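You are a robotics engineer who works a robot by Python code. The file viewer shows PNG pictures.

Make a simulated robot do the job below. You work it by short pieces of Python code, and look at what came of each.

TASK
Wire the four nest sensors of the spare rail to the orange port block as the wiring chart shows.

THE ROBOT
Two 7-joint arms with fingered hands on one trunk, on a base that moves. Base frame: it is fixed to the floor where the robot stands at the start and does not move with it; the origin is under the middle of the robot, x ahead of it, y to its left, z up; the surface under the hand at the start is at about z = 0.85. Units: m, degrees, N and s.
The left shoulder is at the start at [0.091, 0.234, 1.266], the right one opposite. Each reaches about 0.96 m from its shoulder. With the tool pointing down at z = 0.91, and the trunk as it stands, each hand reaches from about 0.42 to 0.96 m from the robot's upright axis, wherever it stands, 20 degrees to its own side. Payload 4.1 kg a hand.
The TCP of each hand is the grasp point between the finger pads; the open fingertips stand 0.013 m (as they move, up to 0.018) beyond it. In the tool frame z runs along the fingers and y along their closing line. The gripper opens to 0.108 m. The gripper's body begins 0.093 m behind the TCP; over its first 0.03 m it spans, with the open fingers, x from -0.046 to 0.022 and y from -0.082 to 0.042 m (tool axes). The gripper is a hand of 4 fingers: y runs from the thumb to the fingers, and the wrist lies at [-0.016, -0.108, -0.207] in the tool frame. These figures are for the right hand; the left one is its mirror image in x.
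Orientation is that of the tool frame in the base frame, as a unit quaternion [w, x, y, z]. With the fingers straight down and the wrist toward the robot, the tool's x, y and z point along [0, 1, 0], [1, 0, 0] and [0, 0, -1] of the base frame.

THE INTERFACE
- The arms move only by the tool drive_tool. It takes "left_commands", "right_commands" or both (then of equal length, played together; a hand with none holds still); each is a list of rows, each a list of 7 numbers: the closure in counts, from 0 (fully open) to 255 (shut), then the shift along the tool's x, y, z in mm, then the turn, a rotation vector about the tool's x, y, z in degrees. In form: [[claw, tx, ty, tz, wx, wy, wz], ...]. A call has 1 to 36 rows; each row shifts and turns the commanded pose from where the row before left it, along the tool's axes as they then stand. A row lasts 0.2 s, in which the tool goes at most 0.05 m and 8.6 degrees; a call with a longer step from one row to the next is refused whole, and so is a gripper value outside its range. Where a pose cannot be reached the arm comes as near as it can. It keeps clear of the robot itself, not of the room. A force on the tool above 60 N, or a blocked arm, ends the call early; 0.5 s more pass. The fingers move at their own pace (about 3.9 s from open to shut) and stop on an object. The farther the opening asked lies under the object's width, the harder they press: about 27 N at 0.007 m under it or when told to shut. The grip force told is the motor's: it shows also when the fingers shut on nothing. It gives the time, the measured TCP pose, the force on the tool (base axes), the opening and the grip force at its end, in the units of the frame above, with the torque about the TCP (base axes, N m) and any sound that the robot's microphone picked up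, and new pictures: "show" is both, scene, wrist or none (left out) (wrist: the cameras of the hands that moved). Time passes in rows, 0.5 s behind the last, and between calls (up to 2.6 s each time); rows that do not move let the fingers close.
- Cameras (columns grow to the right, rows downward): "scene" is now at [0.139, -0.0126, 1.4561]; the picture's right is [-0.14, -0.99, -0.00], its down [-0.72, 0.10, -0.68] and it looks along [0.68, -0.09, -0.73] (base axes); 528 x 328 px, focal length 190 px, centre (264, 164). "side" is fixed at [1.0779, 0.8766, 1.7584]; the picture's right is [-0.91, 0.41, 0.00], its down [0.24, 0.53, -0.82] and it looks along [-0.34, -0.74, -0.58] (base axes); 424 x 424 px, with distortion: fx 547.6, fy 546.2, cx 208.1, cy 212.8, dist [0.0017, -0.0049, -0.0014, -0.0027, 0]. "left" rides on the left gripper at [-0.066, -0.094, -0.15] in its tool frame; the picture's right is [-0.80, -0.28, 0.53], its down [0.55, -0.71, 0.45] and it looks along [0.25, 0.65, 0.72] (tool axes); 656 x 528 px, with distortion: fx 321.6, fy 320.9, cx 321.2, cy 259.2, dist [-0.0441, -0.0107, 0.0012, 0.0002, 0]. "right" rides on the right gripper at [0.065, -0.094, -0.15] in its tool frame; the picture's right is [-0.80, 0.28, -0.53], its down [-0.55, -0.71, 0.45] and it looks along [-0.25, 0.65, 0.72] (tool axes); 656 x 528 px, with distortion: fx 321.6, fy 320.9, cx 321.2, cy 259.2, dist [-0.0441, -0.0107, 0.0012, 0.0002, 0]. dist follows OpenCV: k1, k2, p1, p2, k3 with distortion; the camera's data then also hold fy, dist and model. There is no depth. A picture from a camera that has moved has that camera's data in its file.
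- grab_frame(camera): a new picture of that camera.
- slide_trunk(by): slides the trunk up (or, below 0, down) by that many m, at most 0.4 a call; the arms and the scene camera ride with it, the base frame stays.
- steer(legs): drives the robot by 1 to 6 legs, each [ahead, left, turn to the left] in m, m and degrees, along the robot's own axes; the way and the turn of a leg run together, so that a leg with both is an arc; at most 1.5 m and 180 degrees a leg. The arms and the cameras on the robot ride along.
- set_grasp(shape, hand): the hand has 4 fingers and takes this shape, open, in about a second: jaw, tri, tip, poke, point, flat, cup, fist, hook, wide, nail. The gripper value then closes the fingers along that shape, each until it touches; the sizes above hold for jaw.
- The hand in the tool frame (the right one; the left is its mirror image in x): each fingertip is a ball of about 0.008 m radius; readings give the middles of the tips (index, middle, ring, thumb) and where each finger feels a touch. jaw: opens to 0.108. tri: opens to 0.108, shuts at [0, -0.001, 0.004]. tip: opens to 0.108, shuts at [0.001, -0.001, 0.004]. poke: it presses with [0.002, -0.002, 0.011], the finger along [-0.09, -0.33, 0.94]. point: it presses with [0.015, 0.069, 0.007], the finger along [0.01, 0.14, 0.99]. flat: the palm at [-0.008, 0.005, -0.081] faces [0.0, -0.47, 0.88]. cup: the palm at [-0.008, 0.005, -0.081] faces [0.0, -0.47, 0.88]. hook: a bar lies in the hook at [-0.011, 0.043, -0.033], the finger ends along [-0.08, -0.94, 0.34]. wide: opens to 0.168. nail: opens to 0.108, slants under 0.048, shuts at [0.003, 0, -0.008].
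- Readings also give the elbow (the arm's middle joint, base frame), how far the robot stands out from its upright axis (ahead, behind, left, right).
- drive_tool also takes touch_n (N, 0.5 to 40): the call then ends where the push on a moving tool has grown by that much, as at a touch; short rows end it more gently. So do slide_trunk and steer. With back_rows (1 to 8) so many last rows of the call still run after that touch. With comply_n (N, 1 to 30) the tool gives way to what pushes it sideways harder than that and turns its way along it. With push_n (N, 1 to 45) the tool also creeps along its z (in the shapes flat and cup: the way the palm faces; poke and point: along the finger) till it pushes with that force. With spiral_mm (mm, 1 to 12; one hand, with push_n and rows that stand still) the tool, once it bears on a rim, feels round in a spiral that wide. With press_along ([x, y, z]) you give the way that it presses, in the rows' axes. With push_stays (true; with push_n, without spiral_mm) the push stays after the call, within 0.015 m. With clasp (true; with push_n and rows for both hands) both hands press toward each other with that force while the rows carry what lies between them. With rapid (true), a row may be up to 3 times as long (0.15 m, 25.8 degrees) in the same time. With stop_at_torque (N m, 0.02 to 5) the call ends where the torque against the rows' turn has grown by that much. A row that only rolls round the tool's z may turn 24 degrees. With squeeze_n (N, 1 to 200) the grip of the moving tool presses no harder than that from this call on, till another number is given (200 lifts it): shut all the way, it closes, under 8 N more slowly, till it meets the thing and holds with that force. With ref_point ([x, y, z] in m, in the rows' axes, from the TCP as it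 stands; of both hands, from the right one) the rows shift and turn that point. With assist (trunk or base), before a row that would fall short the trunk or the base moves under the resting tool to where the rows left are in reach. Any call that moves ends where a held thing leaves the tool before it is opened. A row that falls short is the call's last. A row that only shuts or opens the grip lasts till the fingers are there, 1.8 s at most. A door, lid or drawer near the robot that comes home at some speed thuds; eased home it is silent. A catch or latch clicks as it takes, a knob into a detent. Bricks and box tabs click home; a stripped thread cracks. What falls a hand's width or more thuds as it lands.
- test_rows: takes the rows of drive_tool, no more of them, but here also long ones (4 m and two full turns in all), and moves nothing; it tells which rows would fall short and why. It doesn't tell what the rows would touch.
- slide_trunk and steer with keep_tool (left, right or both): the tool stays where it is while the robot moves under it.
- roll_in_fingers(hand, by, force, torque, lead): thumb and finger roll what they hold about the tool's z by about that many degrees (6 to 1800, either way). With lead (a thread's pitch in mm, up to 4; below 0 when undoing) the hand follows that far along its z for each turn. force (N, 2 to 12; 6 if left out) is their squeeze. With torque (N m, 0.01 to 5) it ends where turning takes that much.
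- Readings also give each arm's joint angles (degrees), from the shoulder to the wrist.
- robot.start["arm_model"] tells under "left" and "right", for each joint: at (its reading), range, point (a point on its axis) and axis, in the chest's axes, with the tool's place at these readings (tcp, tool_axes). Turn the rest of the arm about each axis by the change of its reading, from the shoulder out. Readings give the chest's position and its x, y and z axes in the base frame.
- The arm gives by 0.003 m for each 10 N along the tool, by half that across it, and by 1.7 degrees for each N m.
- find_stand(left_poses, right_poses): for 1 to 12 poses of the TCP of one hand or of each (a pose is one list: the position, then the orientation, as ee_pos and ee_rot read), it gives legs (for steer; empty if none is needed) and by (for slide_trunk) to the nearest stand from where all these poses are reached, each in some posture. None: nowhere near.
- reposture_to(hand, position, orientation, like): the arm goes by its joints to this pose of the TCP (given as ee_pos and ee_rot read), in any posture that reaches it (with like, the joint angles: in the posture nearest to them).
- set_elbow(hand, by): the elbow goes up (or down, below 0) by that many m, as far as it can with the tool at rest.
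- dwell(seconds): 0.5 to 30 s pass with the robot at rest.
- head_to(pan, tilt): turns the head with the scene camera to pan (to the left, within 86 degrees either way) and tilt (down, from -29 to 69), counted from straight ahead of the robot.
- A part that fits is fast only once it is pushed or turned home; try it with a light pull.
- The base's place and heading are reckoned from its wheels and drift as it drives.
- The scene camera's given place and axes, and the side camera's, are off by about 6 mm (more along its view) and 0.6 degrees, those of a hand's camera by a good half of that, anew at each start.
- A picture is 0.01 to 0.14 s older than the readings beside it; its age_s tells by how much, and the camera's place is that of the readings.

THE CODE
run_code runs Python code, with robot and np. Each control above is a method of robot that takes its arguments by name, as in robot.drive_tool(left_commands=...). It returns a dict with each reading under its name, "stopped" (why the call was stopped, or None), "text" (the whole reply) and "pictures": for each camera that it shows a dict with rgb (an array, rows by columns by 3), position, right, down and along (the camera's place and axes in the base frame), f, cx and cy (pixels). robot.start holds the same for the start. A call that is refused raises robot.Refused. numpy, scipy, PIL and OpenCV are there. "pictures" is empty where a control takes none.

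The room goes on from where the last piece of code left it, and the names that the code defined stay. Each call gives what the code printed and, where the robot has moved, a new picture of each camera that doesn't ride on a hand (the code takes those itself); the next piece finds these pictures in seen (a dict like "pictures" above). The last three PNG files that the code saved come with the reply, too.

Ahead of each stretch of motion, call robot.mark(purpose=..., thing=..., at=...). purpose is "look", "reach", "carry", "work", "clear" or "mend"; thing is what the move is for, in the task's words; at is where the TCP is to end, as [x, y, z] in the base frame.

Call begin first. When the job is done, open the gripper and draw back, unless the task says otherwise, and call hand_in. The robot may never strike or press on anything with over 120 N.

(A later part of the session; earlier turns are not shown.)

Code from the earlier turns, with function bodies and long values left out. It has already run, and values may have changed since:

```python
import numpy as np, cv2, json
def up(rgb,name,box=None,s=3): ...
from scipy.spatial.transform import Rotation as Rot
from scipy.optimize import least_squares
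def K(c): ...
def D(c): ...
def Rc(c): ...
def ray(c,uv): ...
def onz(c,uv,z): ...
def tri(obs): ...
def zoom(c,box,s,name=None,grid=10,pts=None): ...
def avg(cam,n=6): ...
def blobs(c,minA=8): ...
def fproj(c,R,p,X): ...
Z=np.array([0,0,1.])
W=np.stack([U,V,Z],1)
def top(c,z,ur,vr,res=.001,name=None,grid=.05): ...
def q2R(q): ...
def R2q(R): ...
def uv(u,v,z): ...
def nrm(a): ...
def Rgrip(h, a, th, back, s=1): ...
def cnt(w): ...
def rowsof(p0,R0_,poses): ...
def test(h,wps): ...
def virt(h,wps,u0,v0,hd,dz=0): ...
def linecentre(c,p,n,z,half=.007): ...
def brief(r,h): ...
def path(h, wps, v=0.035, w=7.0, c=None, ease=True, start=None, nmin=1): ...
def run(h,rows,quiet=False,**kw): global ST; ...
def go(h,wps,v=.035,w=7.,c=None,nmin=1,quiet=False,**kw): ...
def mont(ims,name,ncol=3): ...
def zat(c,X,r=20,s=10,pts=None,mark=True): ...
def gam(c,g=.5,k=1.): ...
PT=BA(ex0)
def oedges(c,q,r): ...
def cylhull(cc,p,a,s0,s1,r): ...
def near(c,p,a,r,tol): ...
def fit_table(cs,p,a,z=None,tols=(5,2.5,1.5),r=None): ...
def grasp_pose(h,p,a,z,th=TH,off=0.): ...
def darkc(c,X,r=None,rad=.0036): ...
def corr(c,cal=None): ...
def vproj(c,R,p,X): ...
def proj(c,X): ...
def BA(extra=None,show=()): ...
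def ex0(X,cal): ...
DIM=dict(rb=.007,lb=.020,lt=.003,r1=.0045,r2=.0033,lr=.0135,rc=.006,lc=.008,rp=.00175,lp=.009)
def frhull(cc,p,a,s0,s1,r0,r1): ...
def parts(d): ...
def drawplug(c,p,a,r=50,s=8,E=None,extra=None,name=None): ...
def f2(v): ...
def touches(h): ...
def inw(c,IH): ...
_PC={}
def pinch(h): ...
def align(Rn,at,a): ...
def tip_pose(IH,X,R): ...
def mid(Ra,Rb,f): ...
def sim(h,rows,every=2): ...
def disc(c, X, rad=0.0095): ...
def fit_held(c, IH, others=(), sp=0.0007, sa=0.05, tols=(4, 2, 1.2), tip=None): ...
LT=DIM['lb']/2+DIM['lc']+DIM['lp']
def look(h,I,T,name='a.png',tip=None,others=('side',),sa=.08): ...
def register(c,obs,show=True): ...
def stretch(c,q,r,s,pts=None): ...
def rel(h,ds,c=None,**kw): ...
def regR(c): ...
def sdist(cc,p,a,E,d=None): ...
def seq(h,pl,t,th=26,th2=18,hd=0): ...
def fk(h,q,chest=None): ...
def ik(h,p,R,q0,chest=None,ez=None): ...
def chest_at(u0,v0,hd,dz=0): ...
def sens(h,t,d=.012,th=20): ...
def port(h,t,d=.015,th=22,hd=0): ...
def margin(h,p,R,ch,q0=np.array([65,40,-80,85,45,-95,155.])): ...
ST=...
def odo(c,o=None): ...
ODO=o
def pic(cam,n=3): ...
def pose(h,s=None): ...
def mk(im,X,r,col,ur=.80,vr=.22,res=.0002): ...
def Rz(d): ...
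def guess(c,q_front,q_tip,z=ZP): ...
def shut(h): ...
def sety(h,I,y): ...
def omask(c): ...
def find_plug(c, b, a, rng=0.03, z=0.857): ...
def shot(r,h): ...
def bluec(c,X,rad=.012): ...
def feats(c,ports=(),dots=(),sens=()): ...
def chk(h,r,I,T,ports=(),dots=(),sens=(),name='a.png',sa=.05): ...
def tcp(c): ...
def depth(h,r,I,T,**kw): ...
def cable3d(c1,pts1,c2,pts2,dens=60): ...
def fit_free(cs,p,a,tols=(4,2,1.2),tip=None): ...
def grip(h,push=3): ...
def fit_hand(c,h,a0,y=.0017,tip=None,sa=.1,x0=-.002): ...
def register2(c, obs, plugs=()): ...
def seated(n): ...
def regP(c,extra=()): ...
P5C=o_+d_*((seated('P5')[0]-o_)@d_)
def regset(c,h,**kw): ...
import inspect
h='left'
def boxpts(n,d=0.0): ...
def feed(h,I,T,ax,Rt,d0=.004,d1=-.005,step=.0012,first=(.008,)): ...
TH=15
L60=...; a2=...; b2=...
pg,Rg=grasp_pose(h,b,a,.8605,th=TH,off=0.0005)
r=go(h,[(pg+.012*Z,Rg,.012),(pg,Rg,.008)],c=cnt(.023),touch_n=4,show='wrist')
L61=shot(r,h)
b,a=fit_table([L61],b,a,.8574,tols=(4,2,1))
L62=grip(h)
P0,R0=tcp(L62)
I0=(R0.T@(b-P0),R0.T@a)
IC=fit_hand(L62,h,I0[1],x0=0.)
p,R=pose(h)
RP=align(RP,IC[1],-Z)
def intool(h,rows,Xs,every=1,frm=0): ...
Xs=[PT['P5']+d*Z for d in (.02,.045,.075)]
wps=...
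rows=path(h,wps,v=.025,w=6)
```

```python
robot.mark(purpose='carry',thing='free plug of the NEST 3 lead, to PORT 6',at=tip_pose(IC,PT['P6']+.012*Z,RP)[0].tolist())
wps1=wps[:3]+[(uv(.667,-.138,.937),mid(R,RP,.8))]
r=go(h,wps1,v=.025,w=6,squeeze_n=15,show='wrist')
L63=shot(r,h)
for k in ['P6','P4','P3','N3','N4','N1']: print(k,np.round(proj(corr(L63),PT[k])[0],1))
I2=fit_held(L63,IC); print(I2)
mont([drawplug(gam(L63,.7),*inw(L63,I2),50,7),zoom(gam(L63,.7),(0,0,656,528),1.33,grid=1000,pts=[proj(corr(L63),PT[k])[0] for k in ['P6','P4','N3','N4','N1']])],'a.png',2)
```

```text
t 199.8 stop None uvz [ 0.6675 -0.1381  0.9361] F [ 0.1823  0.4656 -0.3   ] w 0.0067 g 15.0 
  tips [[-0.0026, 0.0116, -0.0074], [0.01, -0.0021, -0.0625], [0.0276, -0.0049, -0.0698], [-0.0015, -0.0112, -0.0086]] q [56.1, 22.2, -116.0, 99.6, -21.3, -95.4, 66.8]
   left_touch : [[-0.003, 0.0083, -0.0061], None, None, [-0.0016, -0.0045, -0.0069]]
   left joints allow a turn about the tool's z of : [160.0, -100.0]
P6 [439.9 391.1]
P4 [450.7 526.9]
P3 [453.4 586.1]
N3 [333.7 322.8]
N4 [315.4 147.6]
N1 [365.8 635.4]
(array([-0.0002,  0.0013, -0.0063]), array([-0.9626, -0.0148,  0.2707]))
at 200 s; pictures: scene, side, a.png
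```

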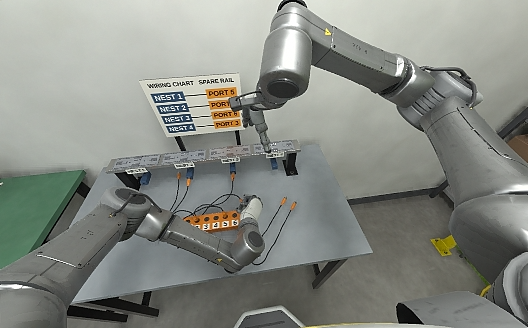

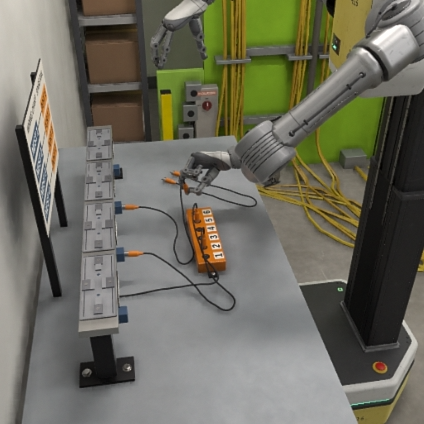

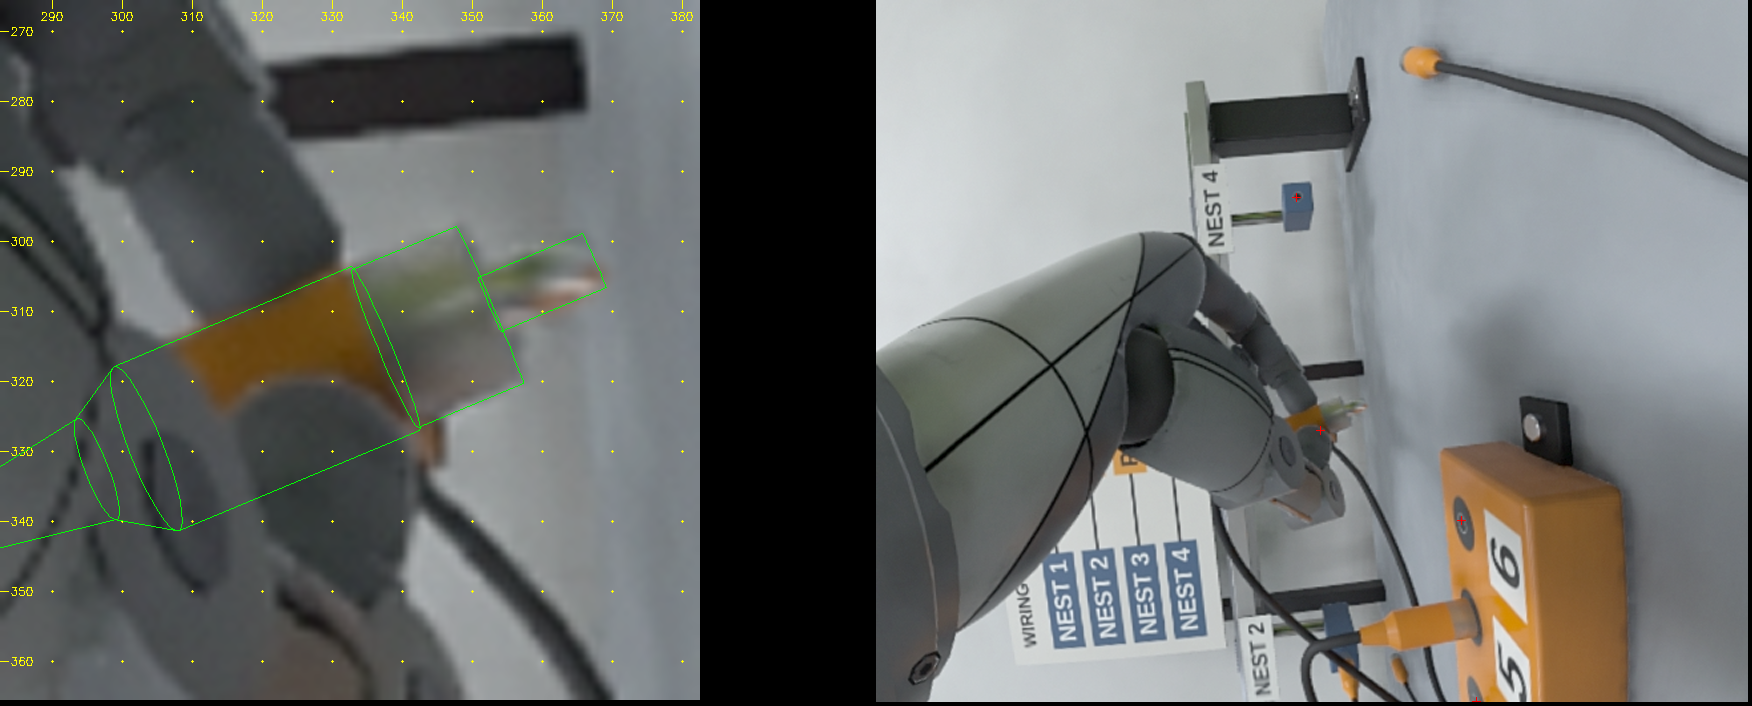

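```python
def regQ(c,h,sens=('N4',),ports=(),plugs=('P5',),extra=(),nu0=None):
    c['nus']=1.5
    if nu0 is not None: c['nu']=nu0.copy()
    for it in range(2):
        ob=feats(c,sens=sens,ports=ports)+list(extra)
        for n in plugs:
            pp=fit_free([c],*seated(n)); ob.append((P5C if n=='P5' else seated(n)[0],proj(corr(c),pp[0])[0],.3))
        register(c,ob,show=it==1)
    _PC[(h,ST['t'],tuple(ODO))]=tcp(c)
print(P5C@W, seated('P5')[0]@W)
regQ(L63,h,ports=('P6',))
IC=sety(h,I2,.0017)
pP,RP=port(h,'P6',.04,TH,28); RP=align(RP,IC[1],-Z)
p,R=pose(h)
r=go(h,[tip_pose(IC,PT['P6']+.024*Z+uv(.0,-.012,0),mid(R,RP,.8)),tip_pose(IC,PT['P6']+.009*Z,RP)+(.01,)],v=.02,w=6,show='wrist')
L64=shot(r,h); regQ(L64,h,nu0=L63['nu'])
I3=fit_held(L64,IC); pp=inw(L64,I3); print(I3,(pp[0]+LT*pp[1]-PT['P6'])@W*1e3,pp[1]@W)
S=pic('side')
mont([drawplug(gam(L64,.7),*pp,50,7,extra=[PT['P6']]),zoom(gam(L64,.7),(0,0,656,528),1.33,grid=1000,pts=[proj(corr(L64),PT[k])[0] for k in ['P6','P4','N3','N4','N1']])],'a.png',2)
mont([drawplug(gam(L64,.7),*seated('P5'),50,7,extra=[PT['P5']]),drawplug(S,*pp,20,17,extra=[PT['P6'],PT['P4']])],'b.png',2)
```

```text
[ 0.6469 -0.0623  0.9021] [ 0.6467 -0.0625  0.9009]
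reg left [ 1.8 -0.  -0.5] [ 0.03 -0.22 -0.11] [[0.5, 0.3], [-0.3, 0.1], [-0.3, -0.4]]
t 201.6 stop None uvz [ 0.6492 -0.0982  0.9175] F [-0.0697 -0.1231 -0.2   ] w 0.0067 g 14.9 
  tips [[-0.0026, 0.0116, -0.0074], [0.01, -0.0021, -0.0625], [0.0276, -0.0049, -0.0698], [-0.0015, -0.0112, -0.0086]] q [53.0, 25.6, -123.2, 96.5, -35.4, -93.2, 54.2]
   left_touch : [[-0.0031, 0.0082, -0.0063], None, None, [-0.0019, -0.0048, -0.0064]]
   left joints allow a turn about the tool's z of : [170.0, -120.0]
reg left [ 1.2 -1.5  0.1] [-0.04 -0.05 -0.04] [[-0.0, 0.1], [-0.0, -0.1]]
(array([ 0.    ,  0.0018, -0.0057]), array([-0.9614, -0.0289,  0.2737])) [ 0.4332 -1.3535  9.1365] [-0.0077  0.0145 -0.9999]
at 202 s; pictures: scene, side, a.png, b.png
```

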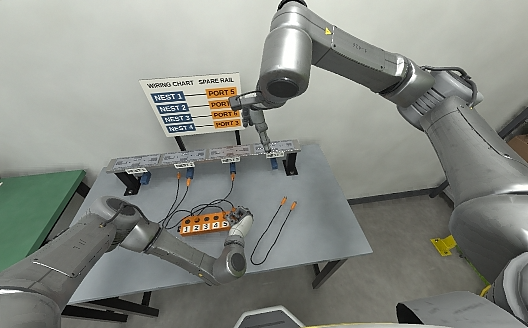

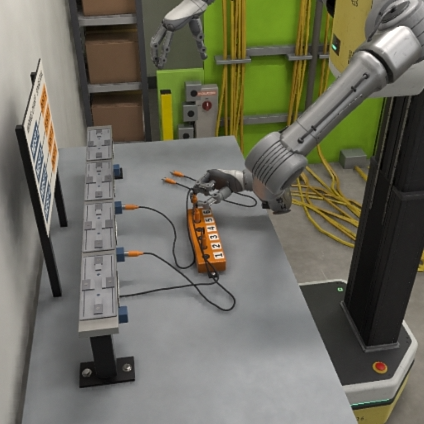

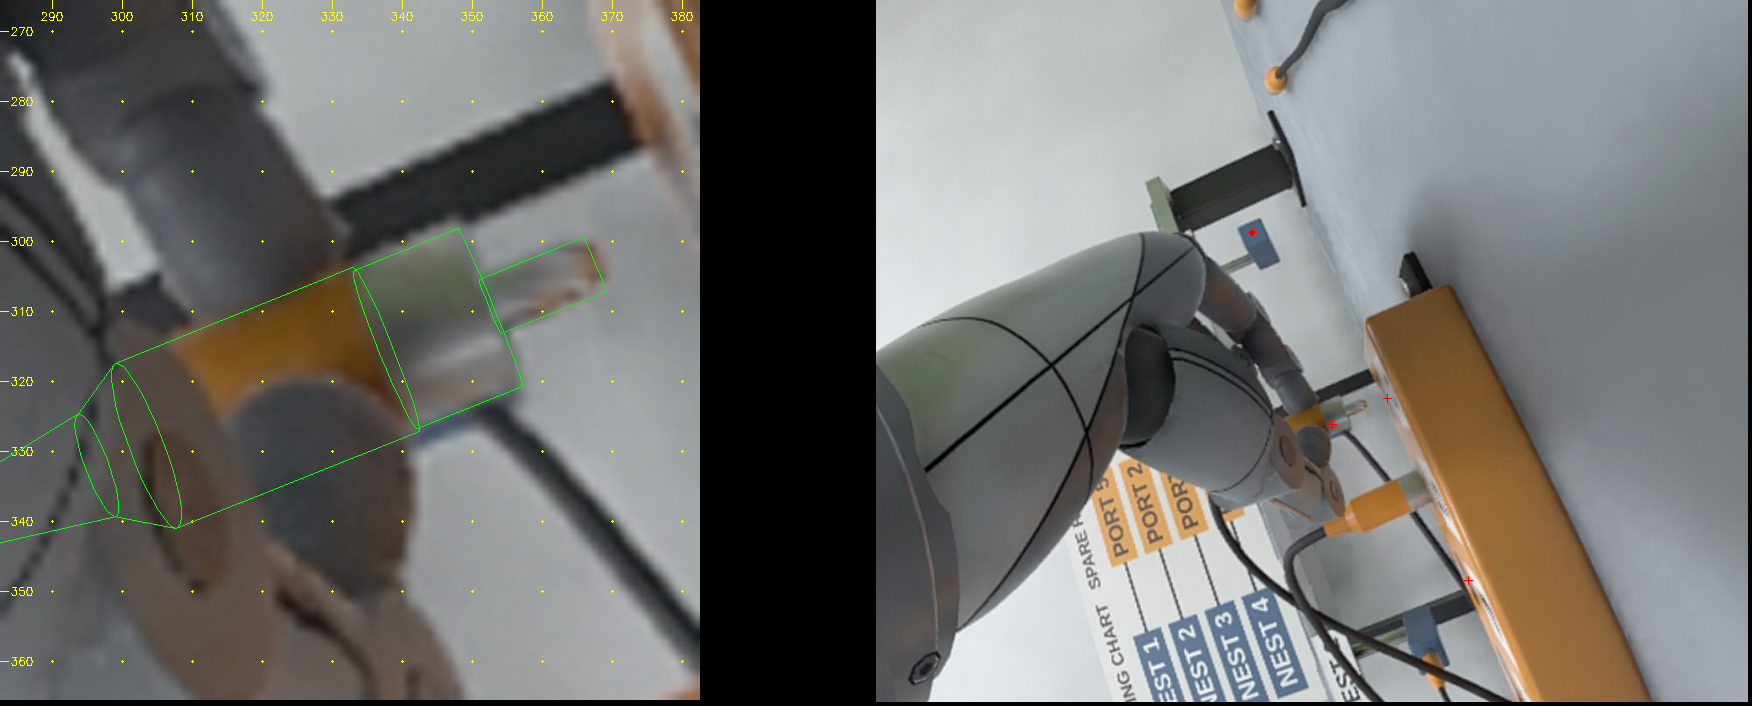

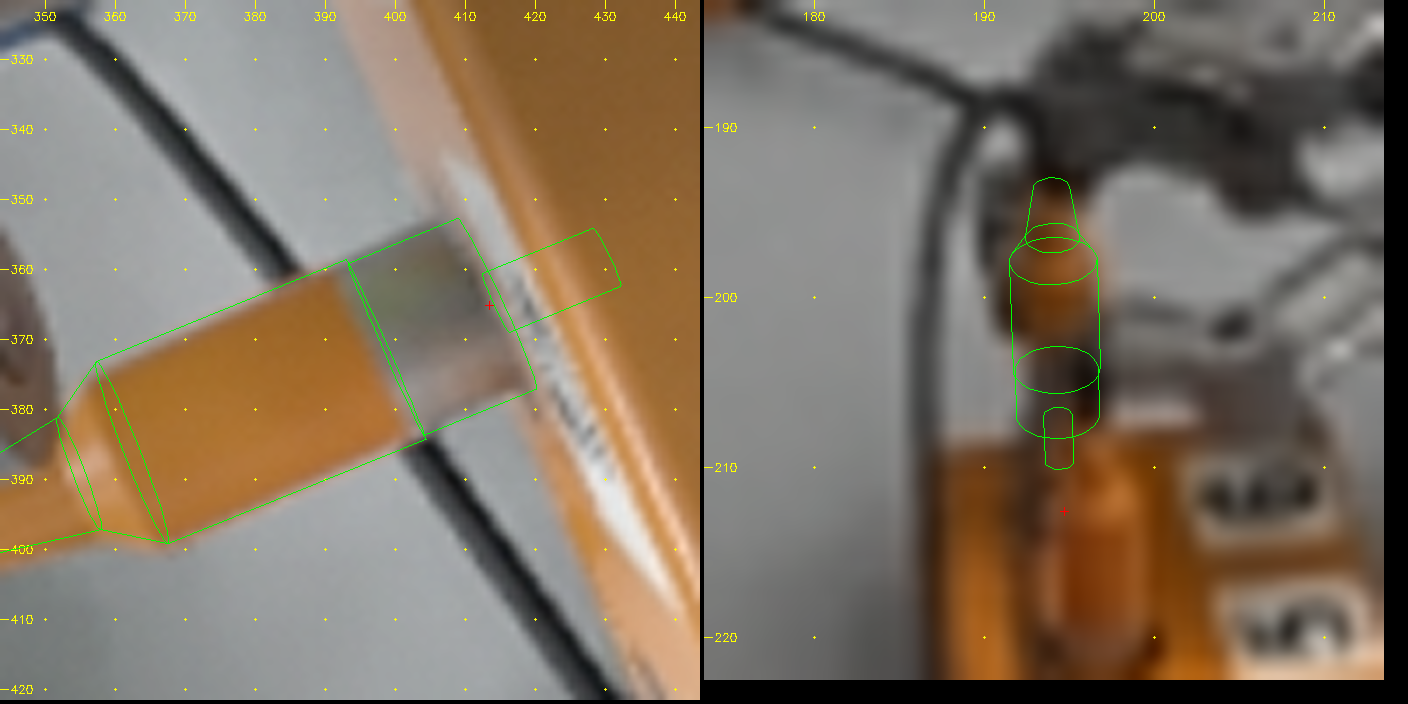

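```python
IC=sety(h,I3,.0018)
p,R=pose(h); RP=align(R,IC[1],-Z)
rows=feed(h,IC,'P6',-Z,RP,d0=.0028,first=(.006,))
robot.mark(purpose='work',thing='plug into PORT 6',at=tip_pose(IC,PT['P6']-.009*Z,RP)[0].tolist())
r=run(h,rows,touch_n=4,squeeze_n=18,show='wrist')
L65=shot(r,h); regQ(L65,h,nu0=L64['nu'])
def rep(c,I,T):
    pp=inw(c,I); print('no slip',np.round((pp[0]+LT*pp[1]-PT[T])@W*1e3,1)); I2=fit_held(c,I); p2=inw(c,I2); print('fit',I2,np.round((p2[0]+LT*p2[1]-PT[T])@W*1e3,1),p2[1]@W)
    mont([drawplug(gam(c,.7),*pp,50,6,extra=[PT[T]]),zat(gam(c,.7),pp[0]+.008*pp[1],50,6,mark=False),drawplug(pic('side'),*pp,20,15,extra=[PT[T]])],'a.png',3); return I2
rep(L65,IC,'P6')
```

```text
t 203.2 stop stopped in row 6 (left hand): the force on the tool changed by as much as was asked; the commanded pose now lies on the row's line, as far along as the tool got uvz [ 0.6492 -0.0974  0.9095] F [0.1719 0.8778 0.5   ] w 0.0068 g 17.9 
  tips [[-0.005, 0.0116, -0.0079], [0.01, -0.0021, -0.0625], [0.0276, -0.0049, -0.0698], [-0.0022, -0.0095, -0.0093]] q [52.1, 25.5, -123.3, 94.9, -36.4, -92.6, 55.4]
   left_touch : [[-0.0025, 0.0078, -0.0052], None, None, [-0.002, -0.0052, -0.0055]]
   left joints allow a turn about the tool's z of : [170.0, -120.0]
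   stopped in row 6 (left hand) : the force on the tool changed by as much as was asked; the commanded pose now lies on the row's line, as far along as the tool got
reg left [ 1.4 -1.3  0.2] [-0.06 -0.01 -0.02] [[0.0, 0.1], [-0.0, -0.1]]
no slip [0.3 0.4 1.4]
fit (array([ 0.0001,  0.0015, -0.0055]), array([-0.952 , -0.0755,  0.2965])) [0.3 2.2 1.4] [-0.0017  0.0574 -0.9983]
at 203 s; pictures: scene, side, a.png
```

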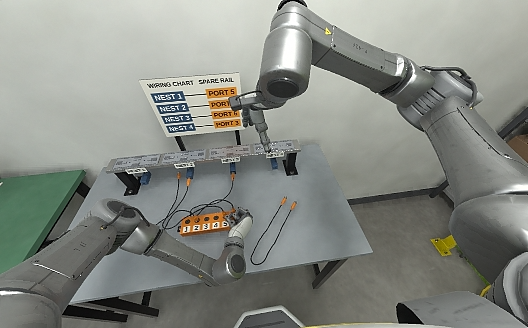

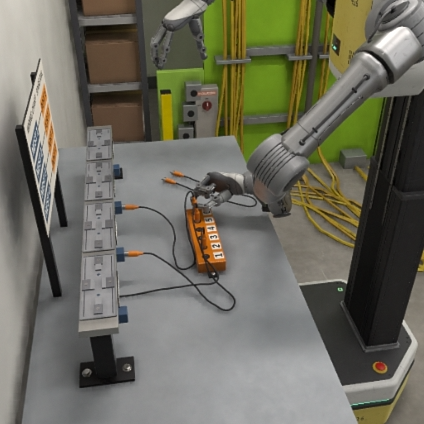

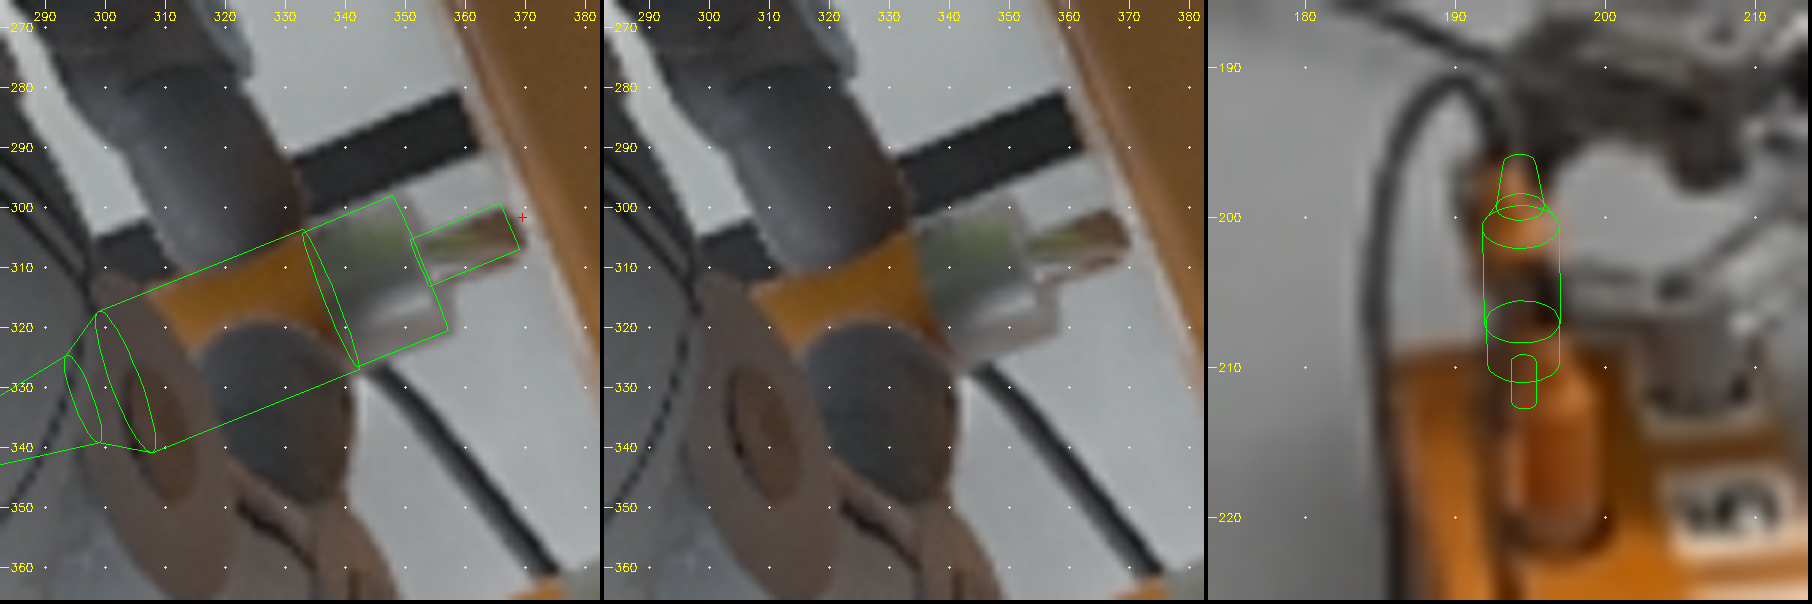

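```python
IC=sety(h,fit_held(L65,IC),.0016)
p,R=pose(h); RP=align(R,IC[1],-Z)
rows=feed(h,IC,'P6',-Z,RP,d0=.0012,first=(.0028,.0024,))
print(np.round(rows[:3],2))
r=run(h,rows,touch_n=4,show='wrist')
L66=shot(r,h); regQ(L66,h,nu0=L65['nu']); rep(L66,IC,'P6')
```

```text
[[255.     0.97   0.36  -1.11  -0.77  -1.46  -2.85]
 [255.    -0.38  -0.03   0.12   0.     0.     0.  ]
 [255.    -1.14  -0.09   0.36   0.     0.     0.  ]]
t 204.9 stop stopped in row 6 (left hand): the force on the tool changed by as much as was asked; the commanded pose now lies on the row's line, as far along as the tool got uvz [ 0.649  -0.098   0.9092] F [ 0.6271  1.1076 -0.9   ] w 0.006 g 17.5 
  tips [[-0.005, 0.0116, -0.0079], [0.01, -0.0021, -0.0625], [0.0276, -0.0049, -0.0698], [-0.0022, -0.0095, -0.0093]] q [51.4, 26.1, -122.6, 94.6, -38.3, -92.0, 58.6]
   left_touch : [[-0.0026, 0.0071, -0.0054], None, None, [-0.0018, -0.005, -0.0031]]
   left joints allow a turn about the tool's z of : [170.0, -120.0]
   stopped in row 6 (left hand) : the force on the tool changed by as much as was asked; the commanded pose now lies on the row's line, as far along as the tool got
reg left [ 1.1 -0.9  0.2] [-0.07 -0.03 -0.03] [[-0.0, 0.1], [-0.0, -0.1]]
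no slip [0.7 0.1 1.1]
fit (array([ 0.0012,  0.0014, -0.0056]), array([-0.9359, -0.1379,  0.3243])) [0.5 2.3 2.2] [-0.0007  0.0639 -0.998 ]
at 205 s; pictures: scene, side, a.png
```

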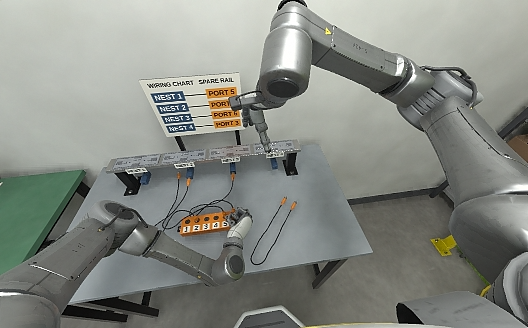

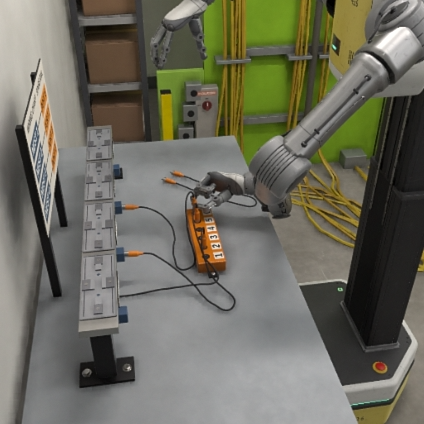

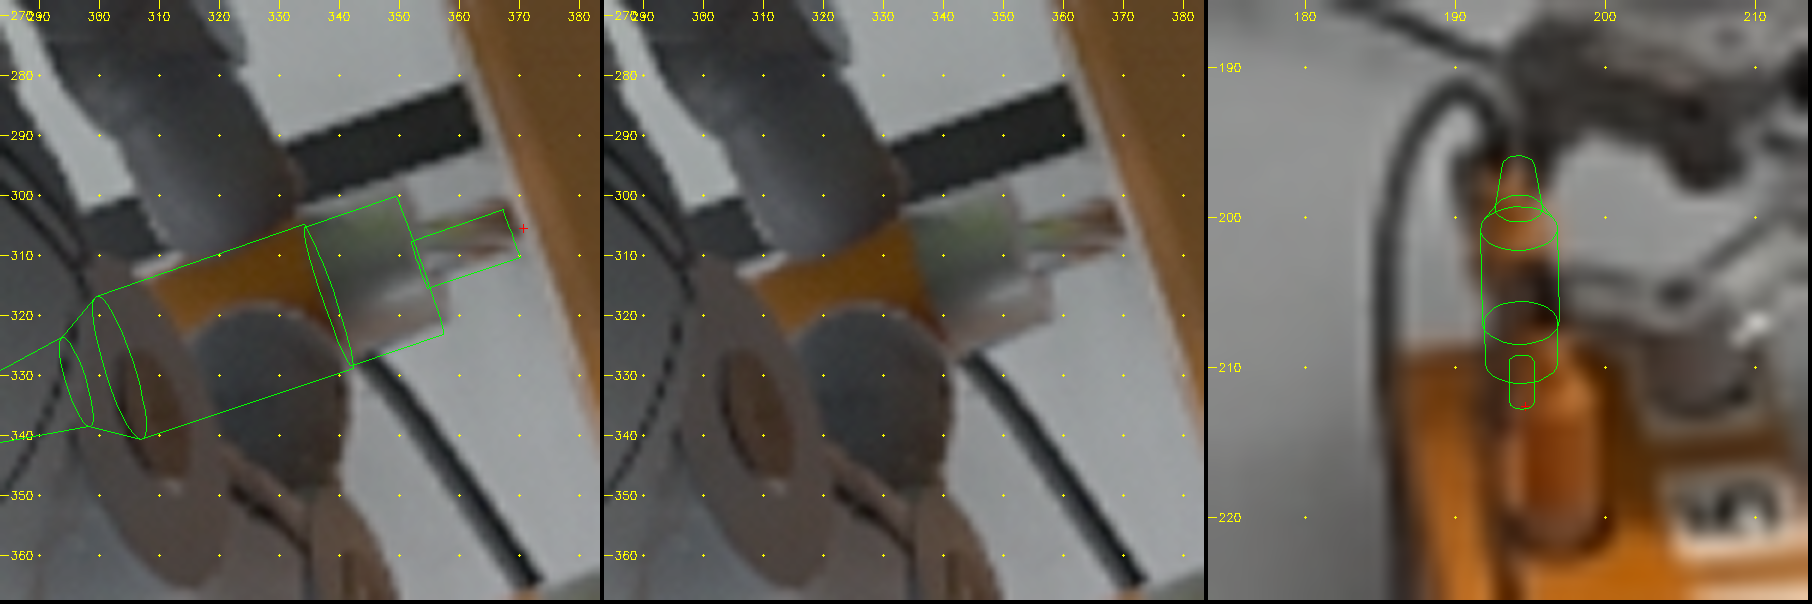

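```python
L67=pic('left',8); regQ(L67,h,nu0=L66['nu']); S=pic('side',12); RC=pic('right',6)
def con(c,lo,hi):
    d=dict(c); d['rgb']=np.clip((c['rgb'].astype(float)-lo)/(hi-lo)*255,0,255).astype(np.uint8); return d
pp=inw(L67,IC)
mont([zoom(con(L67,20,170),(300,280,390,340),10,grid=10,pts=[proj(corr(L67),PT['P6'])[0]]),zoom(con(L64,20,170),(300,280,390,340),10,grid=10,pts=[proj(corr(L64),PT['P6'])[0]])],'a.png',2)
mont([zoom(con(S,0,170),(180,188,212,228),18,grid=5,pts=[proj(corr(S),PT[k]+d*Z)[0] for k in ('P6','P5') for d in (0,.02,.045)]),zat(gam(RC,.7),PT['P6'],40,9)],'b.png',2)
print(test(h,[pose(h)])['text'][:30])
```

```text
reg left [ 1.1 -0.9  0.2] [-0.07 -0.03 -0.03] [[-0.0, 0.1], [-0.0, -0.1]]
every row is in reach
left fin
at 205 s; pictures: scene, side, a.png, b.png
```

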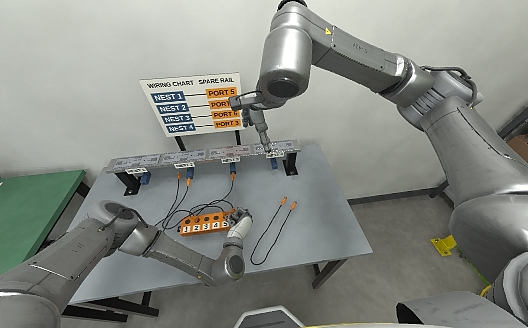

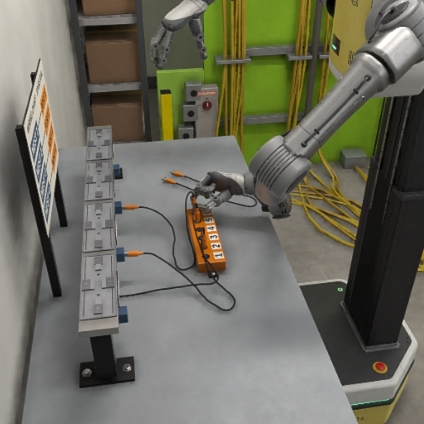

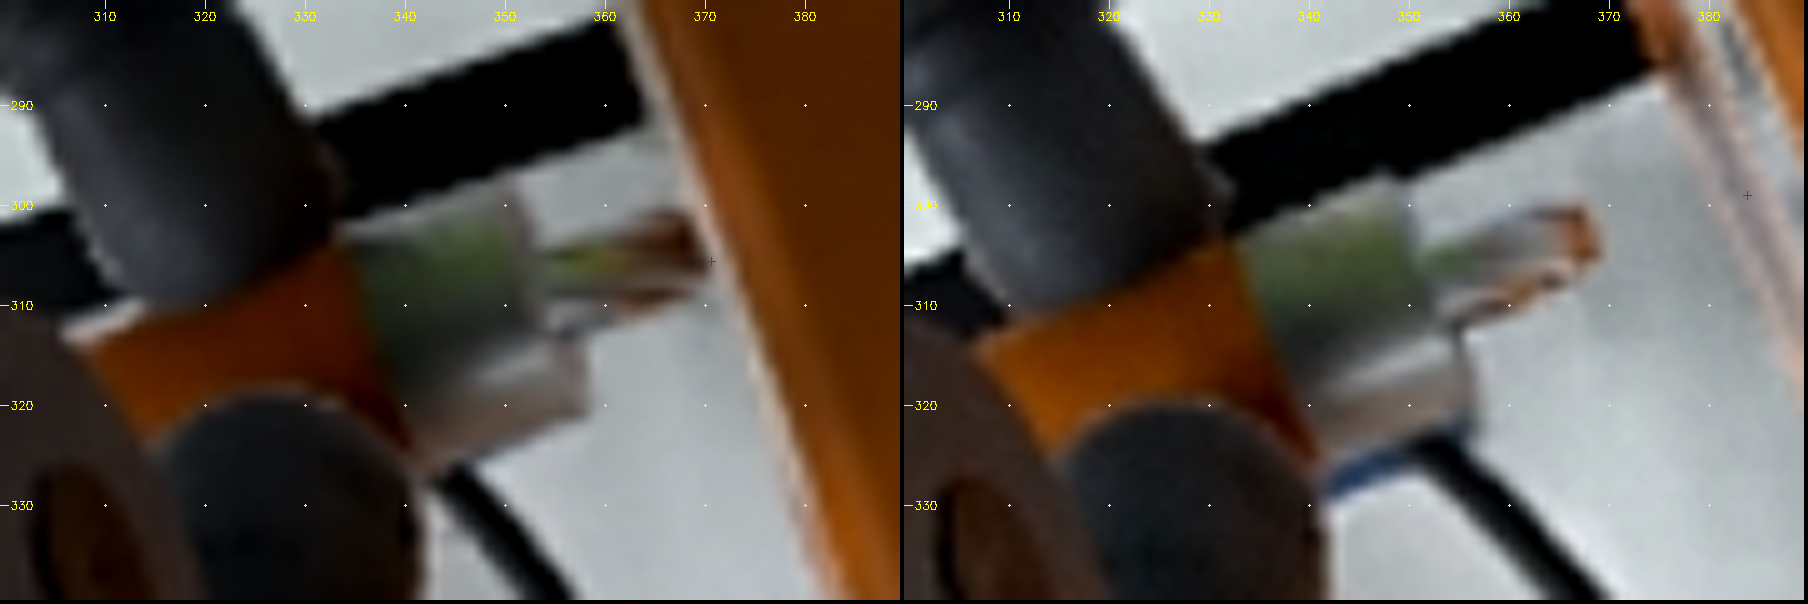

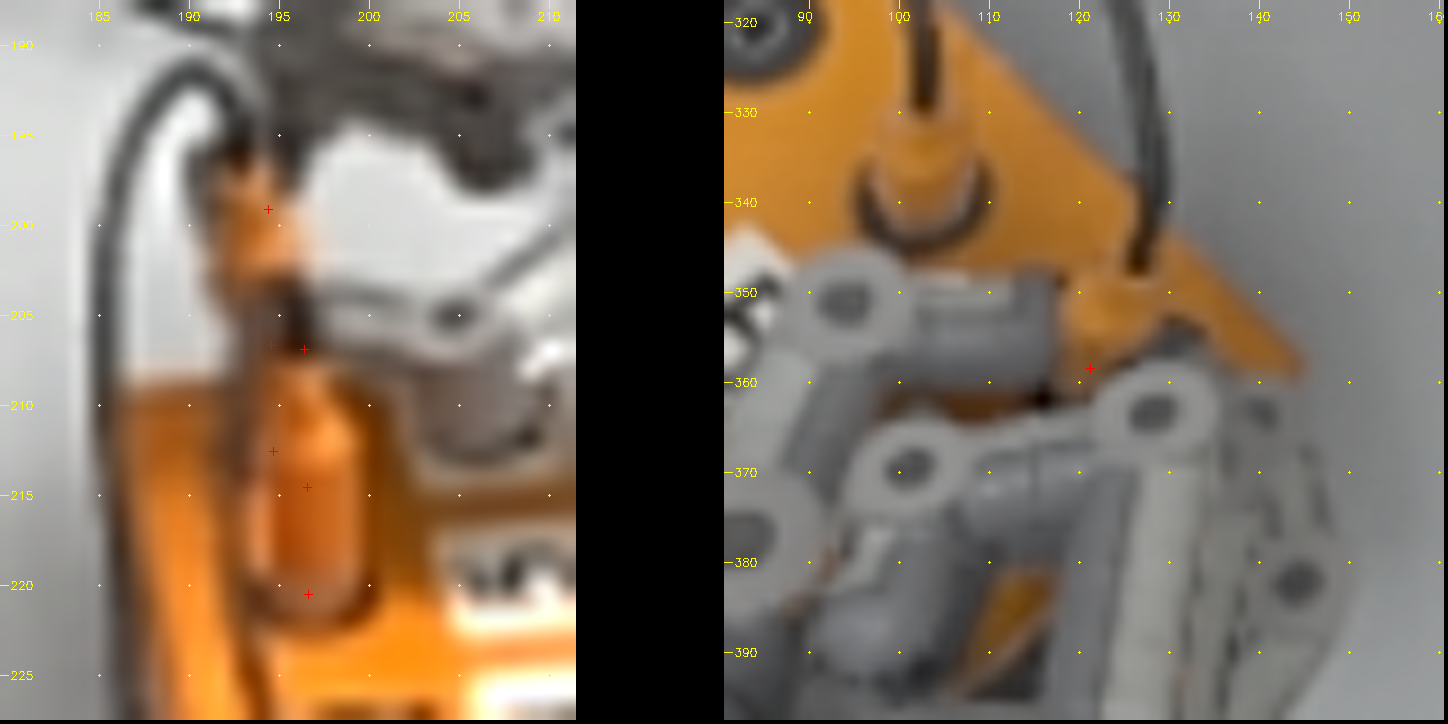

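```python
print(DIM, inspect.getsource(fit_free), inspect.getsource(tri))
RC['nus']=1.5; register(RC,feats(RC,ports=('P1','P4'),dots=('d1a','d2a','d3a','d3b')))
LB=DIM['lb']/2+DIM.get('lt',0)+DIM.get('ls',0)
print([ (k,np.round(proj(corr(RC),P5C+d*Z)[0],1)) for k,d in (('c',0),('b',.026))],np.round(proj(corr(RC),PT['P5'])[0],1))
mont([drawplug(gam(RC,.7),P5C,-Z,25,14,extra=[PT['P5']]),drawplug(gam(RC,.7),*inw(L67,IC),25,14,extra=[PT['P6']]),zat(RC,inw(L67,IC)[0],25,14,mark=False)],'a.png',3)
print(test(h,[pose(h)])['text'][:30])
```

```text
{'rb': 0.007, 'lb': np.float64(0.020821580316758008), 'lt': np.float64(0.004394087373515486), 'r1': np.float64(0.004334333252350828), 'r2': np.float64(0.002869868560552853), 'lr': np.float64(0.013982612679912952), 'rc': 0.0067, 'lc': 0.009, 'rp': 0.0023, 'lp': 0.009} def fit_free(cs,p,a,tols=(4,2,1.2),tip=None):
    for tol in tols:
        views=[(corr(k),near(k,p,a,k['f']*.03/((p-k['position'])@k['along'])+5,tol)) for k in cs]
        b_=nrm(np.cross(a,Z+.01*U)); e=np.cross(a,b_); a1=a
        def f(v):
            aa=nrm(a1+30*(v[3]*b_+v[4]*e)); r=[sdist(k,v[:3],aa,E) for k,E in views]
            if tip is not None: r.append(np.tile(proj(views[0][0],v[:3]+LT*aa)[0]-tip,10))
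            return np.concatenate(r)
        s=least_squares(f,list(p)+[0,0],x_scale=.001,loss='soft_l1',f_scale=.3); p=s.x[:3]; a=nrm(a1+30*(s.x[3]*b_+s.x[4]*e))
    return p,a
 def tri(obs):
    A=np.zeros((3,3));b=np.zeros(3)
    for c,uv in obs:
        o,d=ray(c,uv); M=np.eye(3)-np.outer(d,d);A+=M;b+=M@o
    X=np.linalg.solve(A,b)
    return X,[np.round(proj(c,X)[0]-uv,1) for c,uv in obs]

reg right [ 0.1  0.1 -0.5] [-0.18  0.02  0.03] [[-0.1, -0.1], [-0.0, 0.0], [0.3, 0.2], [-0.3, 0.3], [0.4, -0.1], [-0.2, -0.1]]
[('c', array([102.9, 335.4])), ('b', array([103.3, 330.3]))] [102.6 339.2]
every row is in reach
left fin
at 205 s; pictures: scene, side
```

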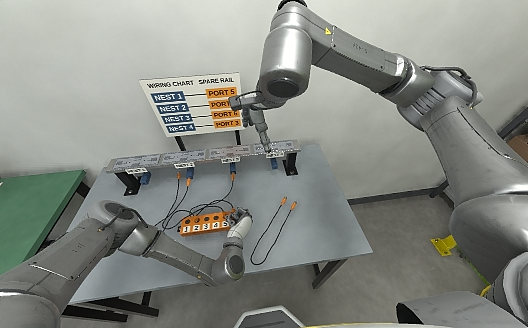

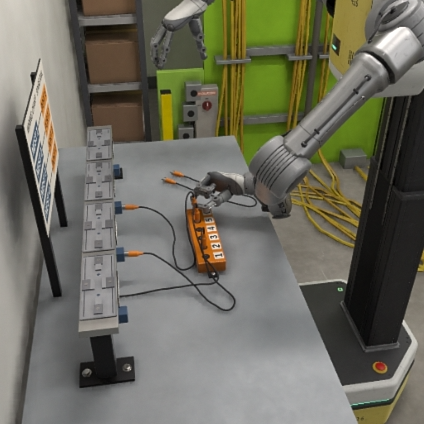

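View /workdir/runs/start0/a.png

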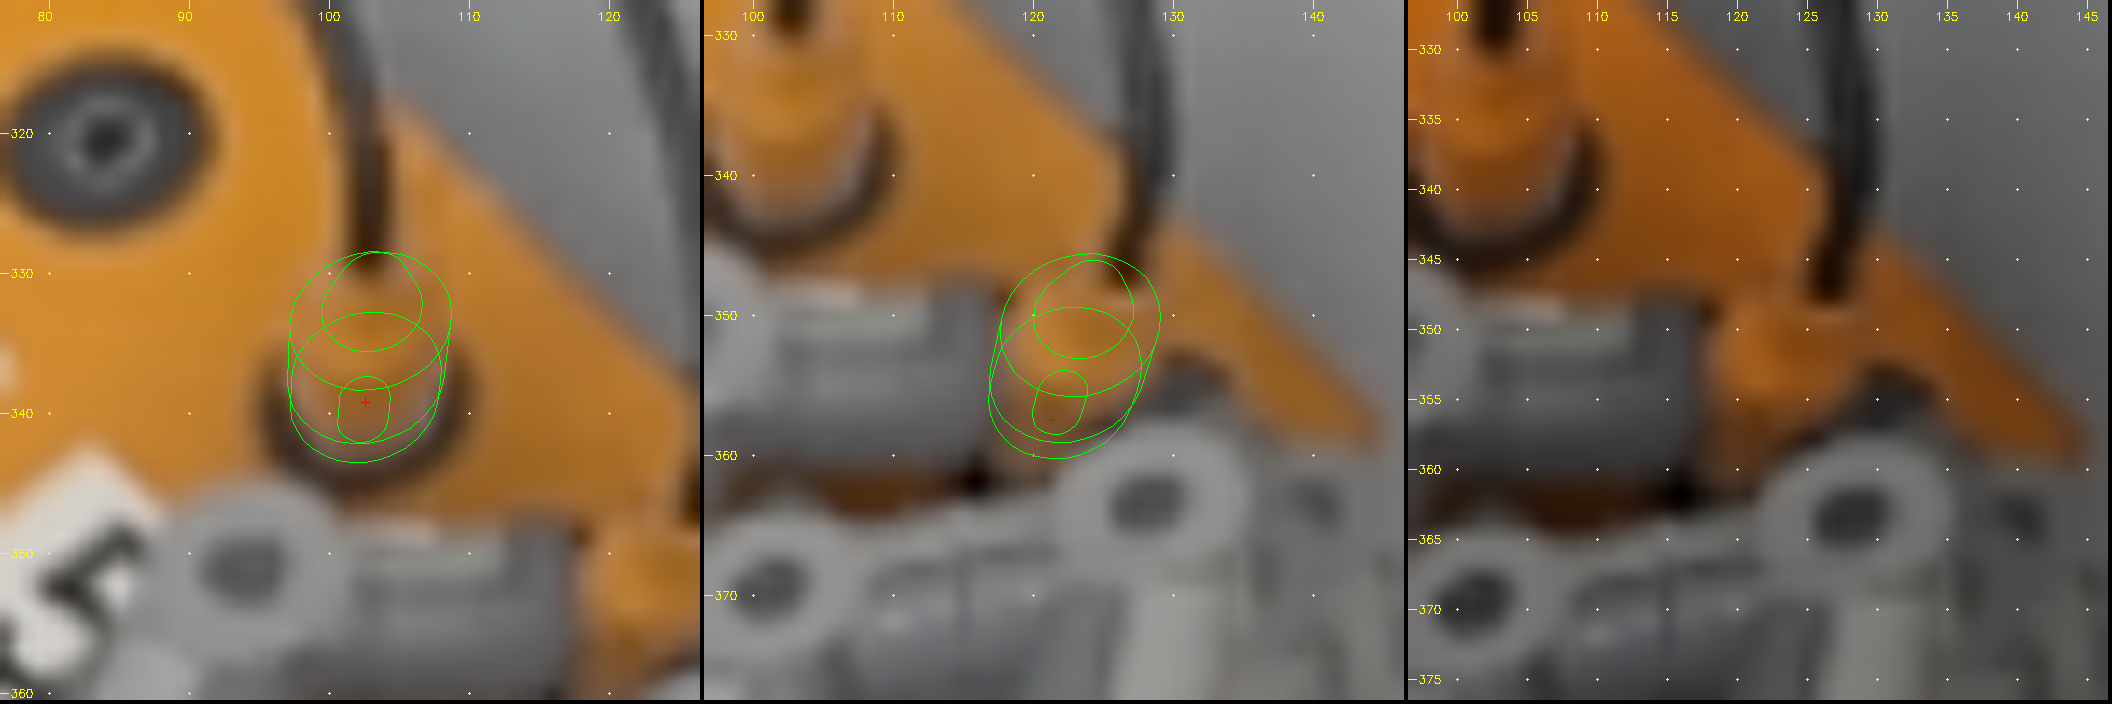

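```python
LBK=DIM['lb']/2+DIM['lt']+DIM['lr']; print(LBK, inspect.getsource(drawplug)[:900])
def fit_pts(obs,p,a):
    b_=nrm(np.cross(a,[.3,.5,.8])); e=np.cross(a,b_)
    def f(v):
        aa=nrm(a+30*(v[3]*b_+v[4]*e)); return np.concatenate([(proj(corr(c),v[:3]+s*aa)[0]-q)/np.array(sg) for c,s,q,sg in obs])
    s=least_squares(f,list(p)+[0,0],x_scale=.001); print('res',np.round(s.fun,1)); return s.x[:3],nrm(a+30*(s.x[3]*b_+s.x[4]*e))
for lb in (.0244,.0288):
    obs=[(L67,LT,(369.9,304.0),.5),(L67,DIM['lb']/2,(337.5,315),.4),(L67,DIM['lb']/2+.009,(354.7,308.8),.5),(RC,-lb,(126.9,348.3),.6),(S,-lb,(192.9,196.3),(.3,1)),(S,.015,(195.0,205.5),(.4,3)),(RC,-.009,(124,352),.8)]
    pp=fit_pts(obs,*inw(L67,IC)); P0,R0=tcp(L67); print((pp[0]+LT*pp[1]-PT['P6'])@W*1e3,(pp[0]-PT['P6'])@W*1e3,pp[1]@W,R0.T@(pp[0]-P0),R0.T@pp[1])
```

```text
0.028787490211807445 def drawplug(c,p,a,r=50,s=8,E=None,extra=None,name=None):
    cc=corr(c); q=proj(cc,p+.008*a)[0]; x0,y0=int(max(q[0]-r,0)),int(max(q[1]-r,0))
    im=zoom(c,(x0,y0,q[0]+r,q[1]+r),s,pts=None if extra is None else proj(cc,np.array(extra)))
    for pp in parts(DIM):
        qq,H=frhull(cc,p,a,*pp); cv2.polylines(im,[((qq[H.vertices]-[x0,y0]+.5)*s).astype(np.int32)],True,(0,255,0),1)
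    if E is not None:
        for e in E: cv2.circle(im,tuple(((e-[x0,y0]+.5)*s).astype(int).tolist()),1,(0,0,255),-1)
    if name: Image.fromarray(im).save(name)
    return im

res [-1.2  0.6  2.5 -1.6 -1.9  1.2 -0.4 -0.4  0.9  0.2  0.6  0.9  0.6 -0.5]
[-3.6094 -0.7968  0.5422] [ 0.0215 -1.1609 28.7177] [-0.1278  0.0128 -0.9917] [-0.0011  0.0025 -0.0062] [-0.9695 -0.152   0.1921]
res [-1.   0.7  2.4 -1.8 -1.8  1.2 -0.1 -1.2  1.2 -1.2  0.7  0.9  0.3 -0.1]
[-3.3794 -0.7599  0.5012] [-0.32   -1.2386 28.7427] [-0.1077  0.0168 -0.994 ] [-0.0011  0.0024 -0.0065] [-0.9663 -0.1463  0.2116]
at 205 s; pictures: none, as the robot has not moved
```

```python
IC=(R0.T@(pp[0]-P0),R0.T@pp[1])
r=rel(h,[(0.3,0,1.8),(2.9,.7,.4)],show='wrist')
L68=pic('left',6); regQ(L68,h,nu0=L67['nu']); S=pic('side',12); nuR=RC['nu']; RC=pic('right',6); RC['nu']=nuR
pp=inw(L68,IC); print((pp[0]+LT*pp[1]-PT['P6'])@W*1e3, corr(L68)['position']@W)
mont([drawplug(con(L68,20,170),*pp,42,8,extra=[PT['P6']]),drawplug(RC,*pp,20,17,extra=[PT['P6']]),drawplug(con(S,0,170),*pp,16,21,extra=[PT['P6']])],'a1.png',3)
```

```text
t 205.8 stop None uvz [ 0.6524 -0.0973  0.9102] F [-1.0112  0.6538 -0.6   ] w 0.0057 g 17.8 
  tips [[-0.004, 0.0126, -0.0081], [0.01, -0.0021, -0.0625], [0.0276, -0.0049, -0.0698], [-0.0022, -0.0095, -0.0093]] q [51.6, 26.3, -122.4, 94.8, -38.2, -91.7, 58.5]
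   left_touch : [[-0.0028, 0.0088, -0.0047], None, None, [-0.0011, -0.0052, -0.0029]]
   left joints allow a turn about the tool's z of : [170.0, -120.0]
reg left [ 1.1 -0.9  0.4] [-0.08 -0.08 -0.06] [[-0.1, 0.1], [0.0, -0.1]]
[-0.7925 -0.1052  2.3831] [ 0.4679 -0.0945  0.8869]
at 206 s; pictures: scene, side
```

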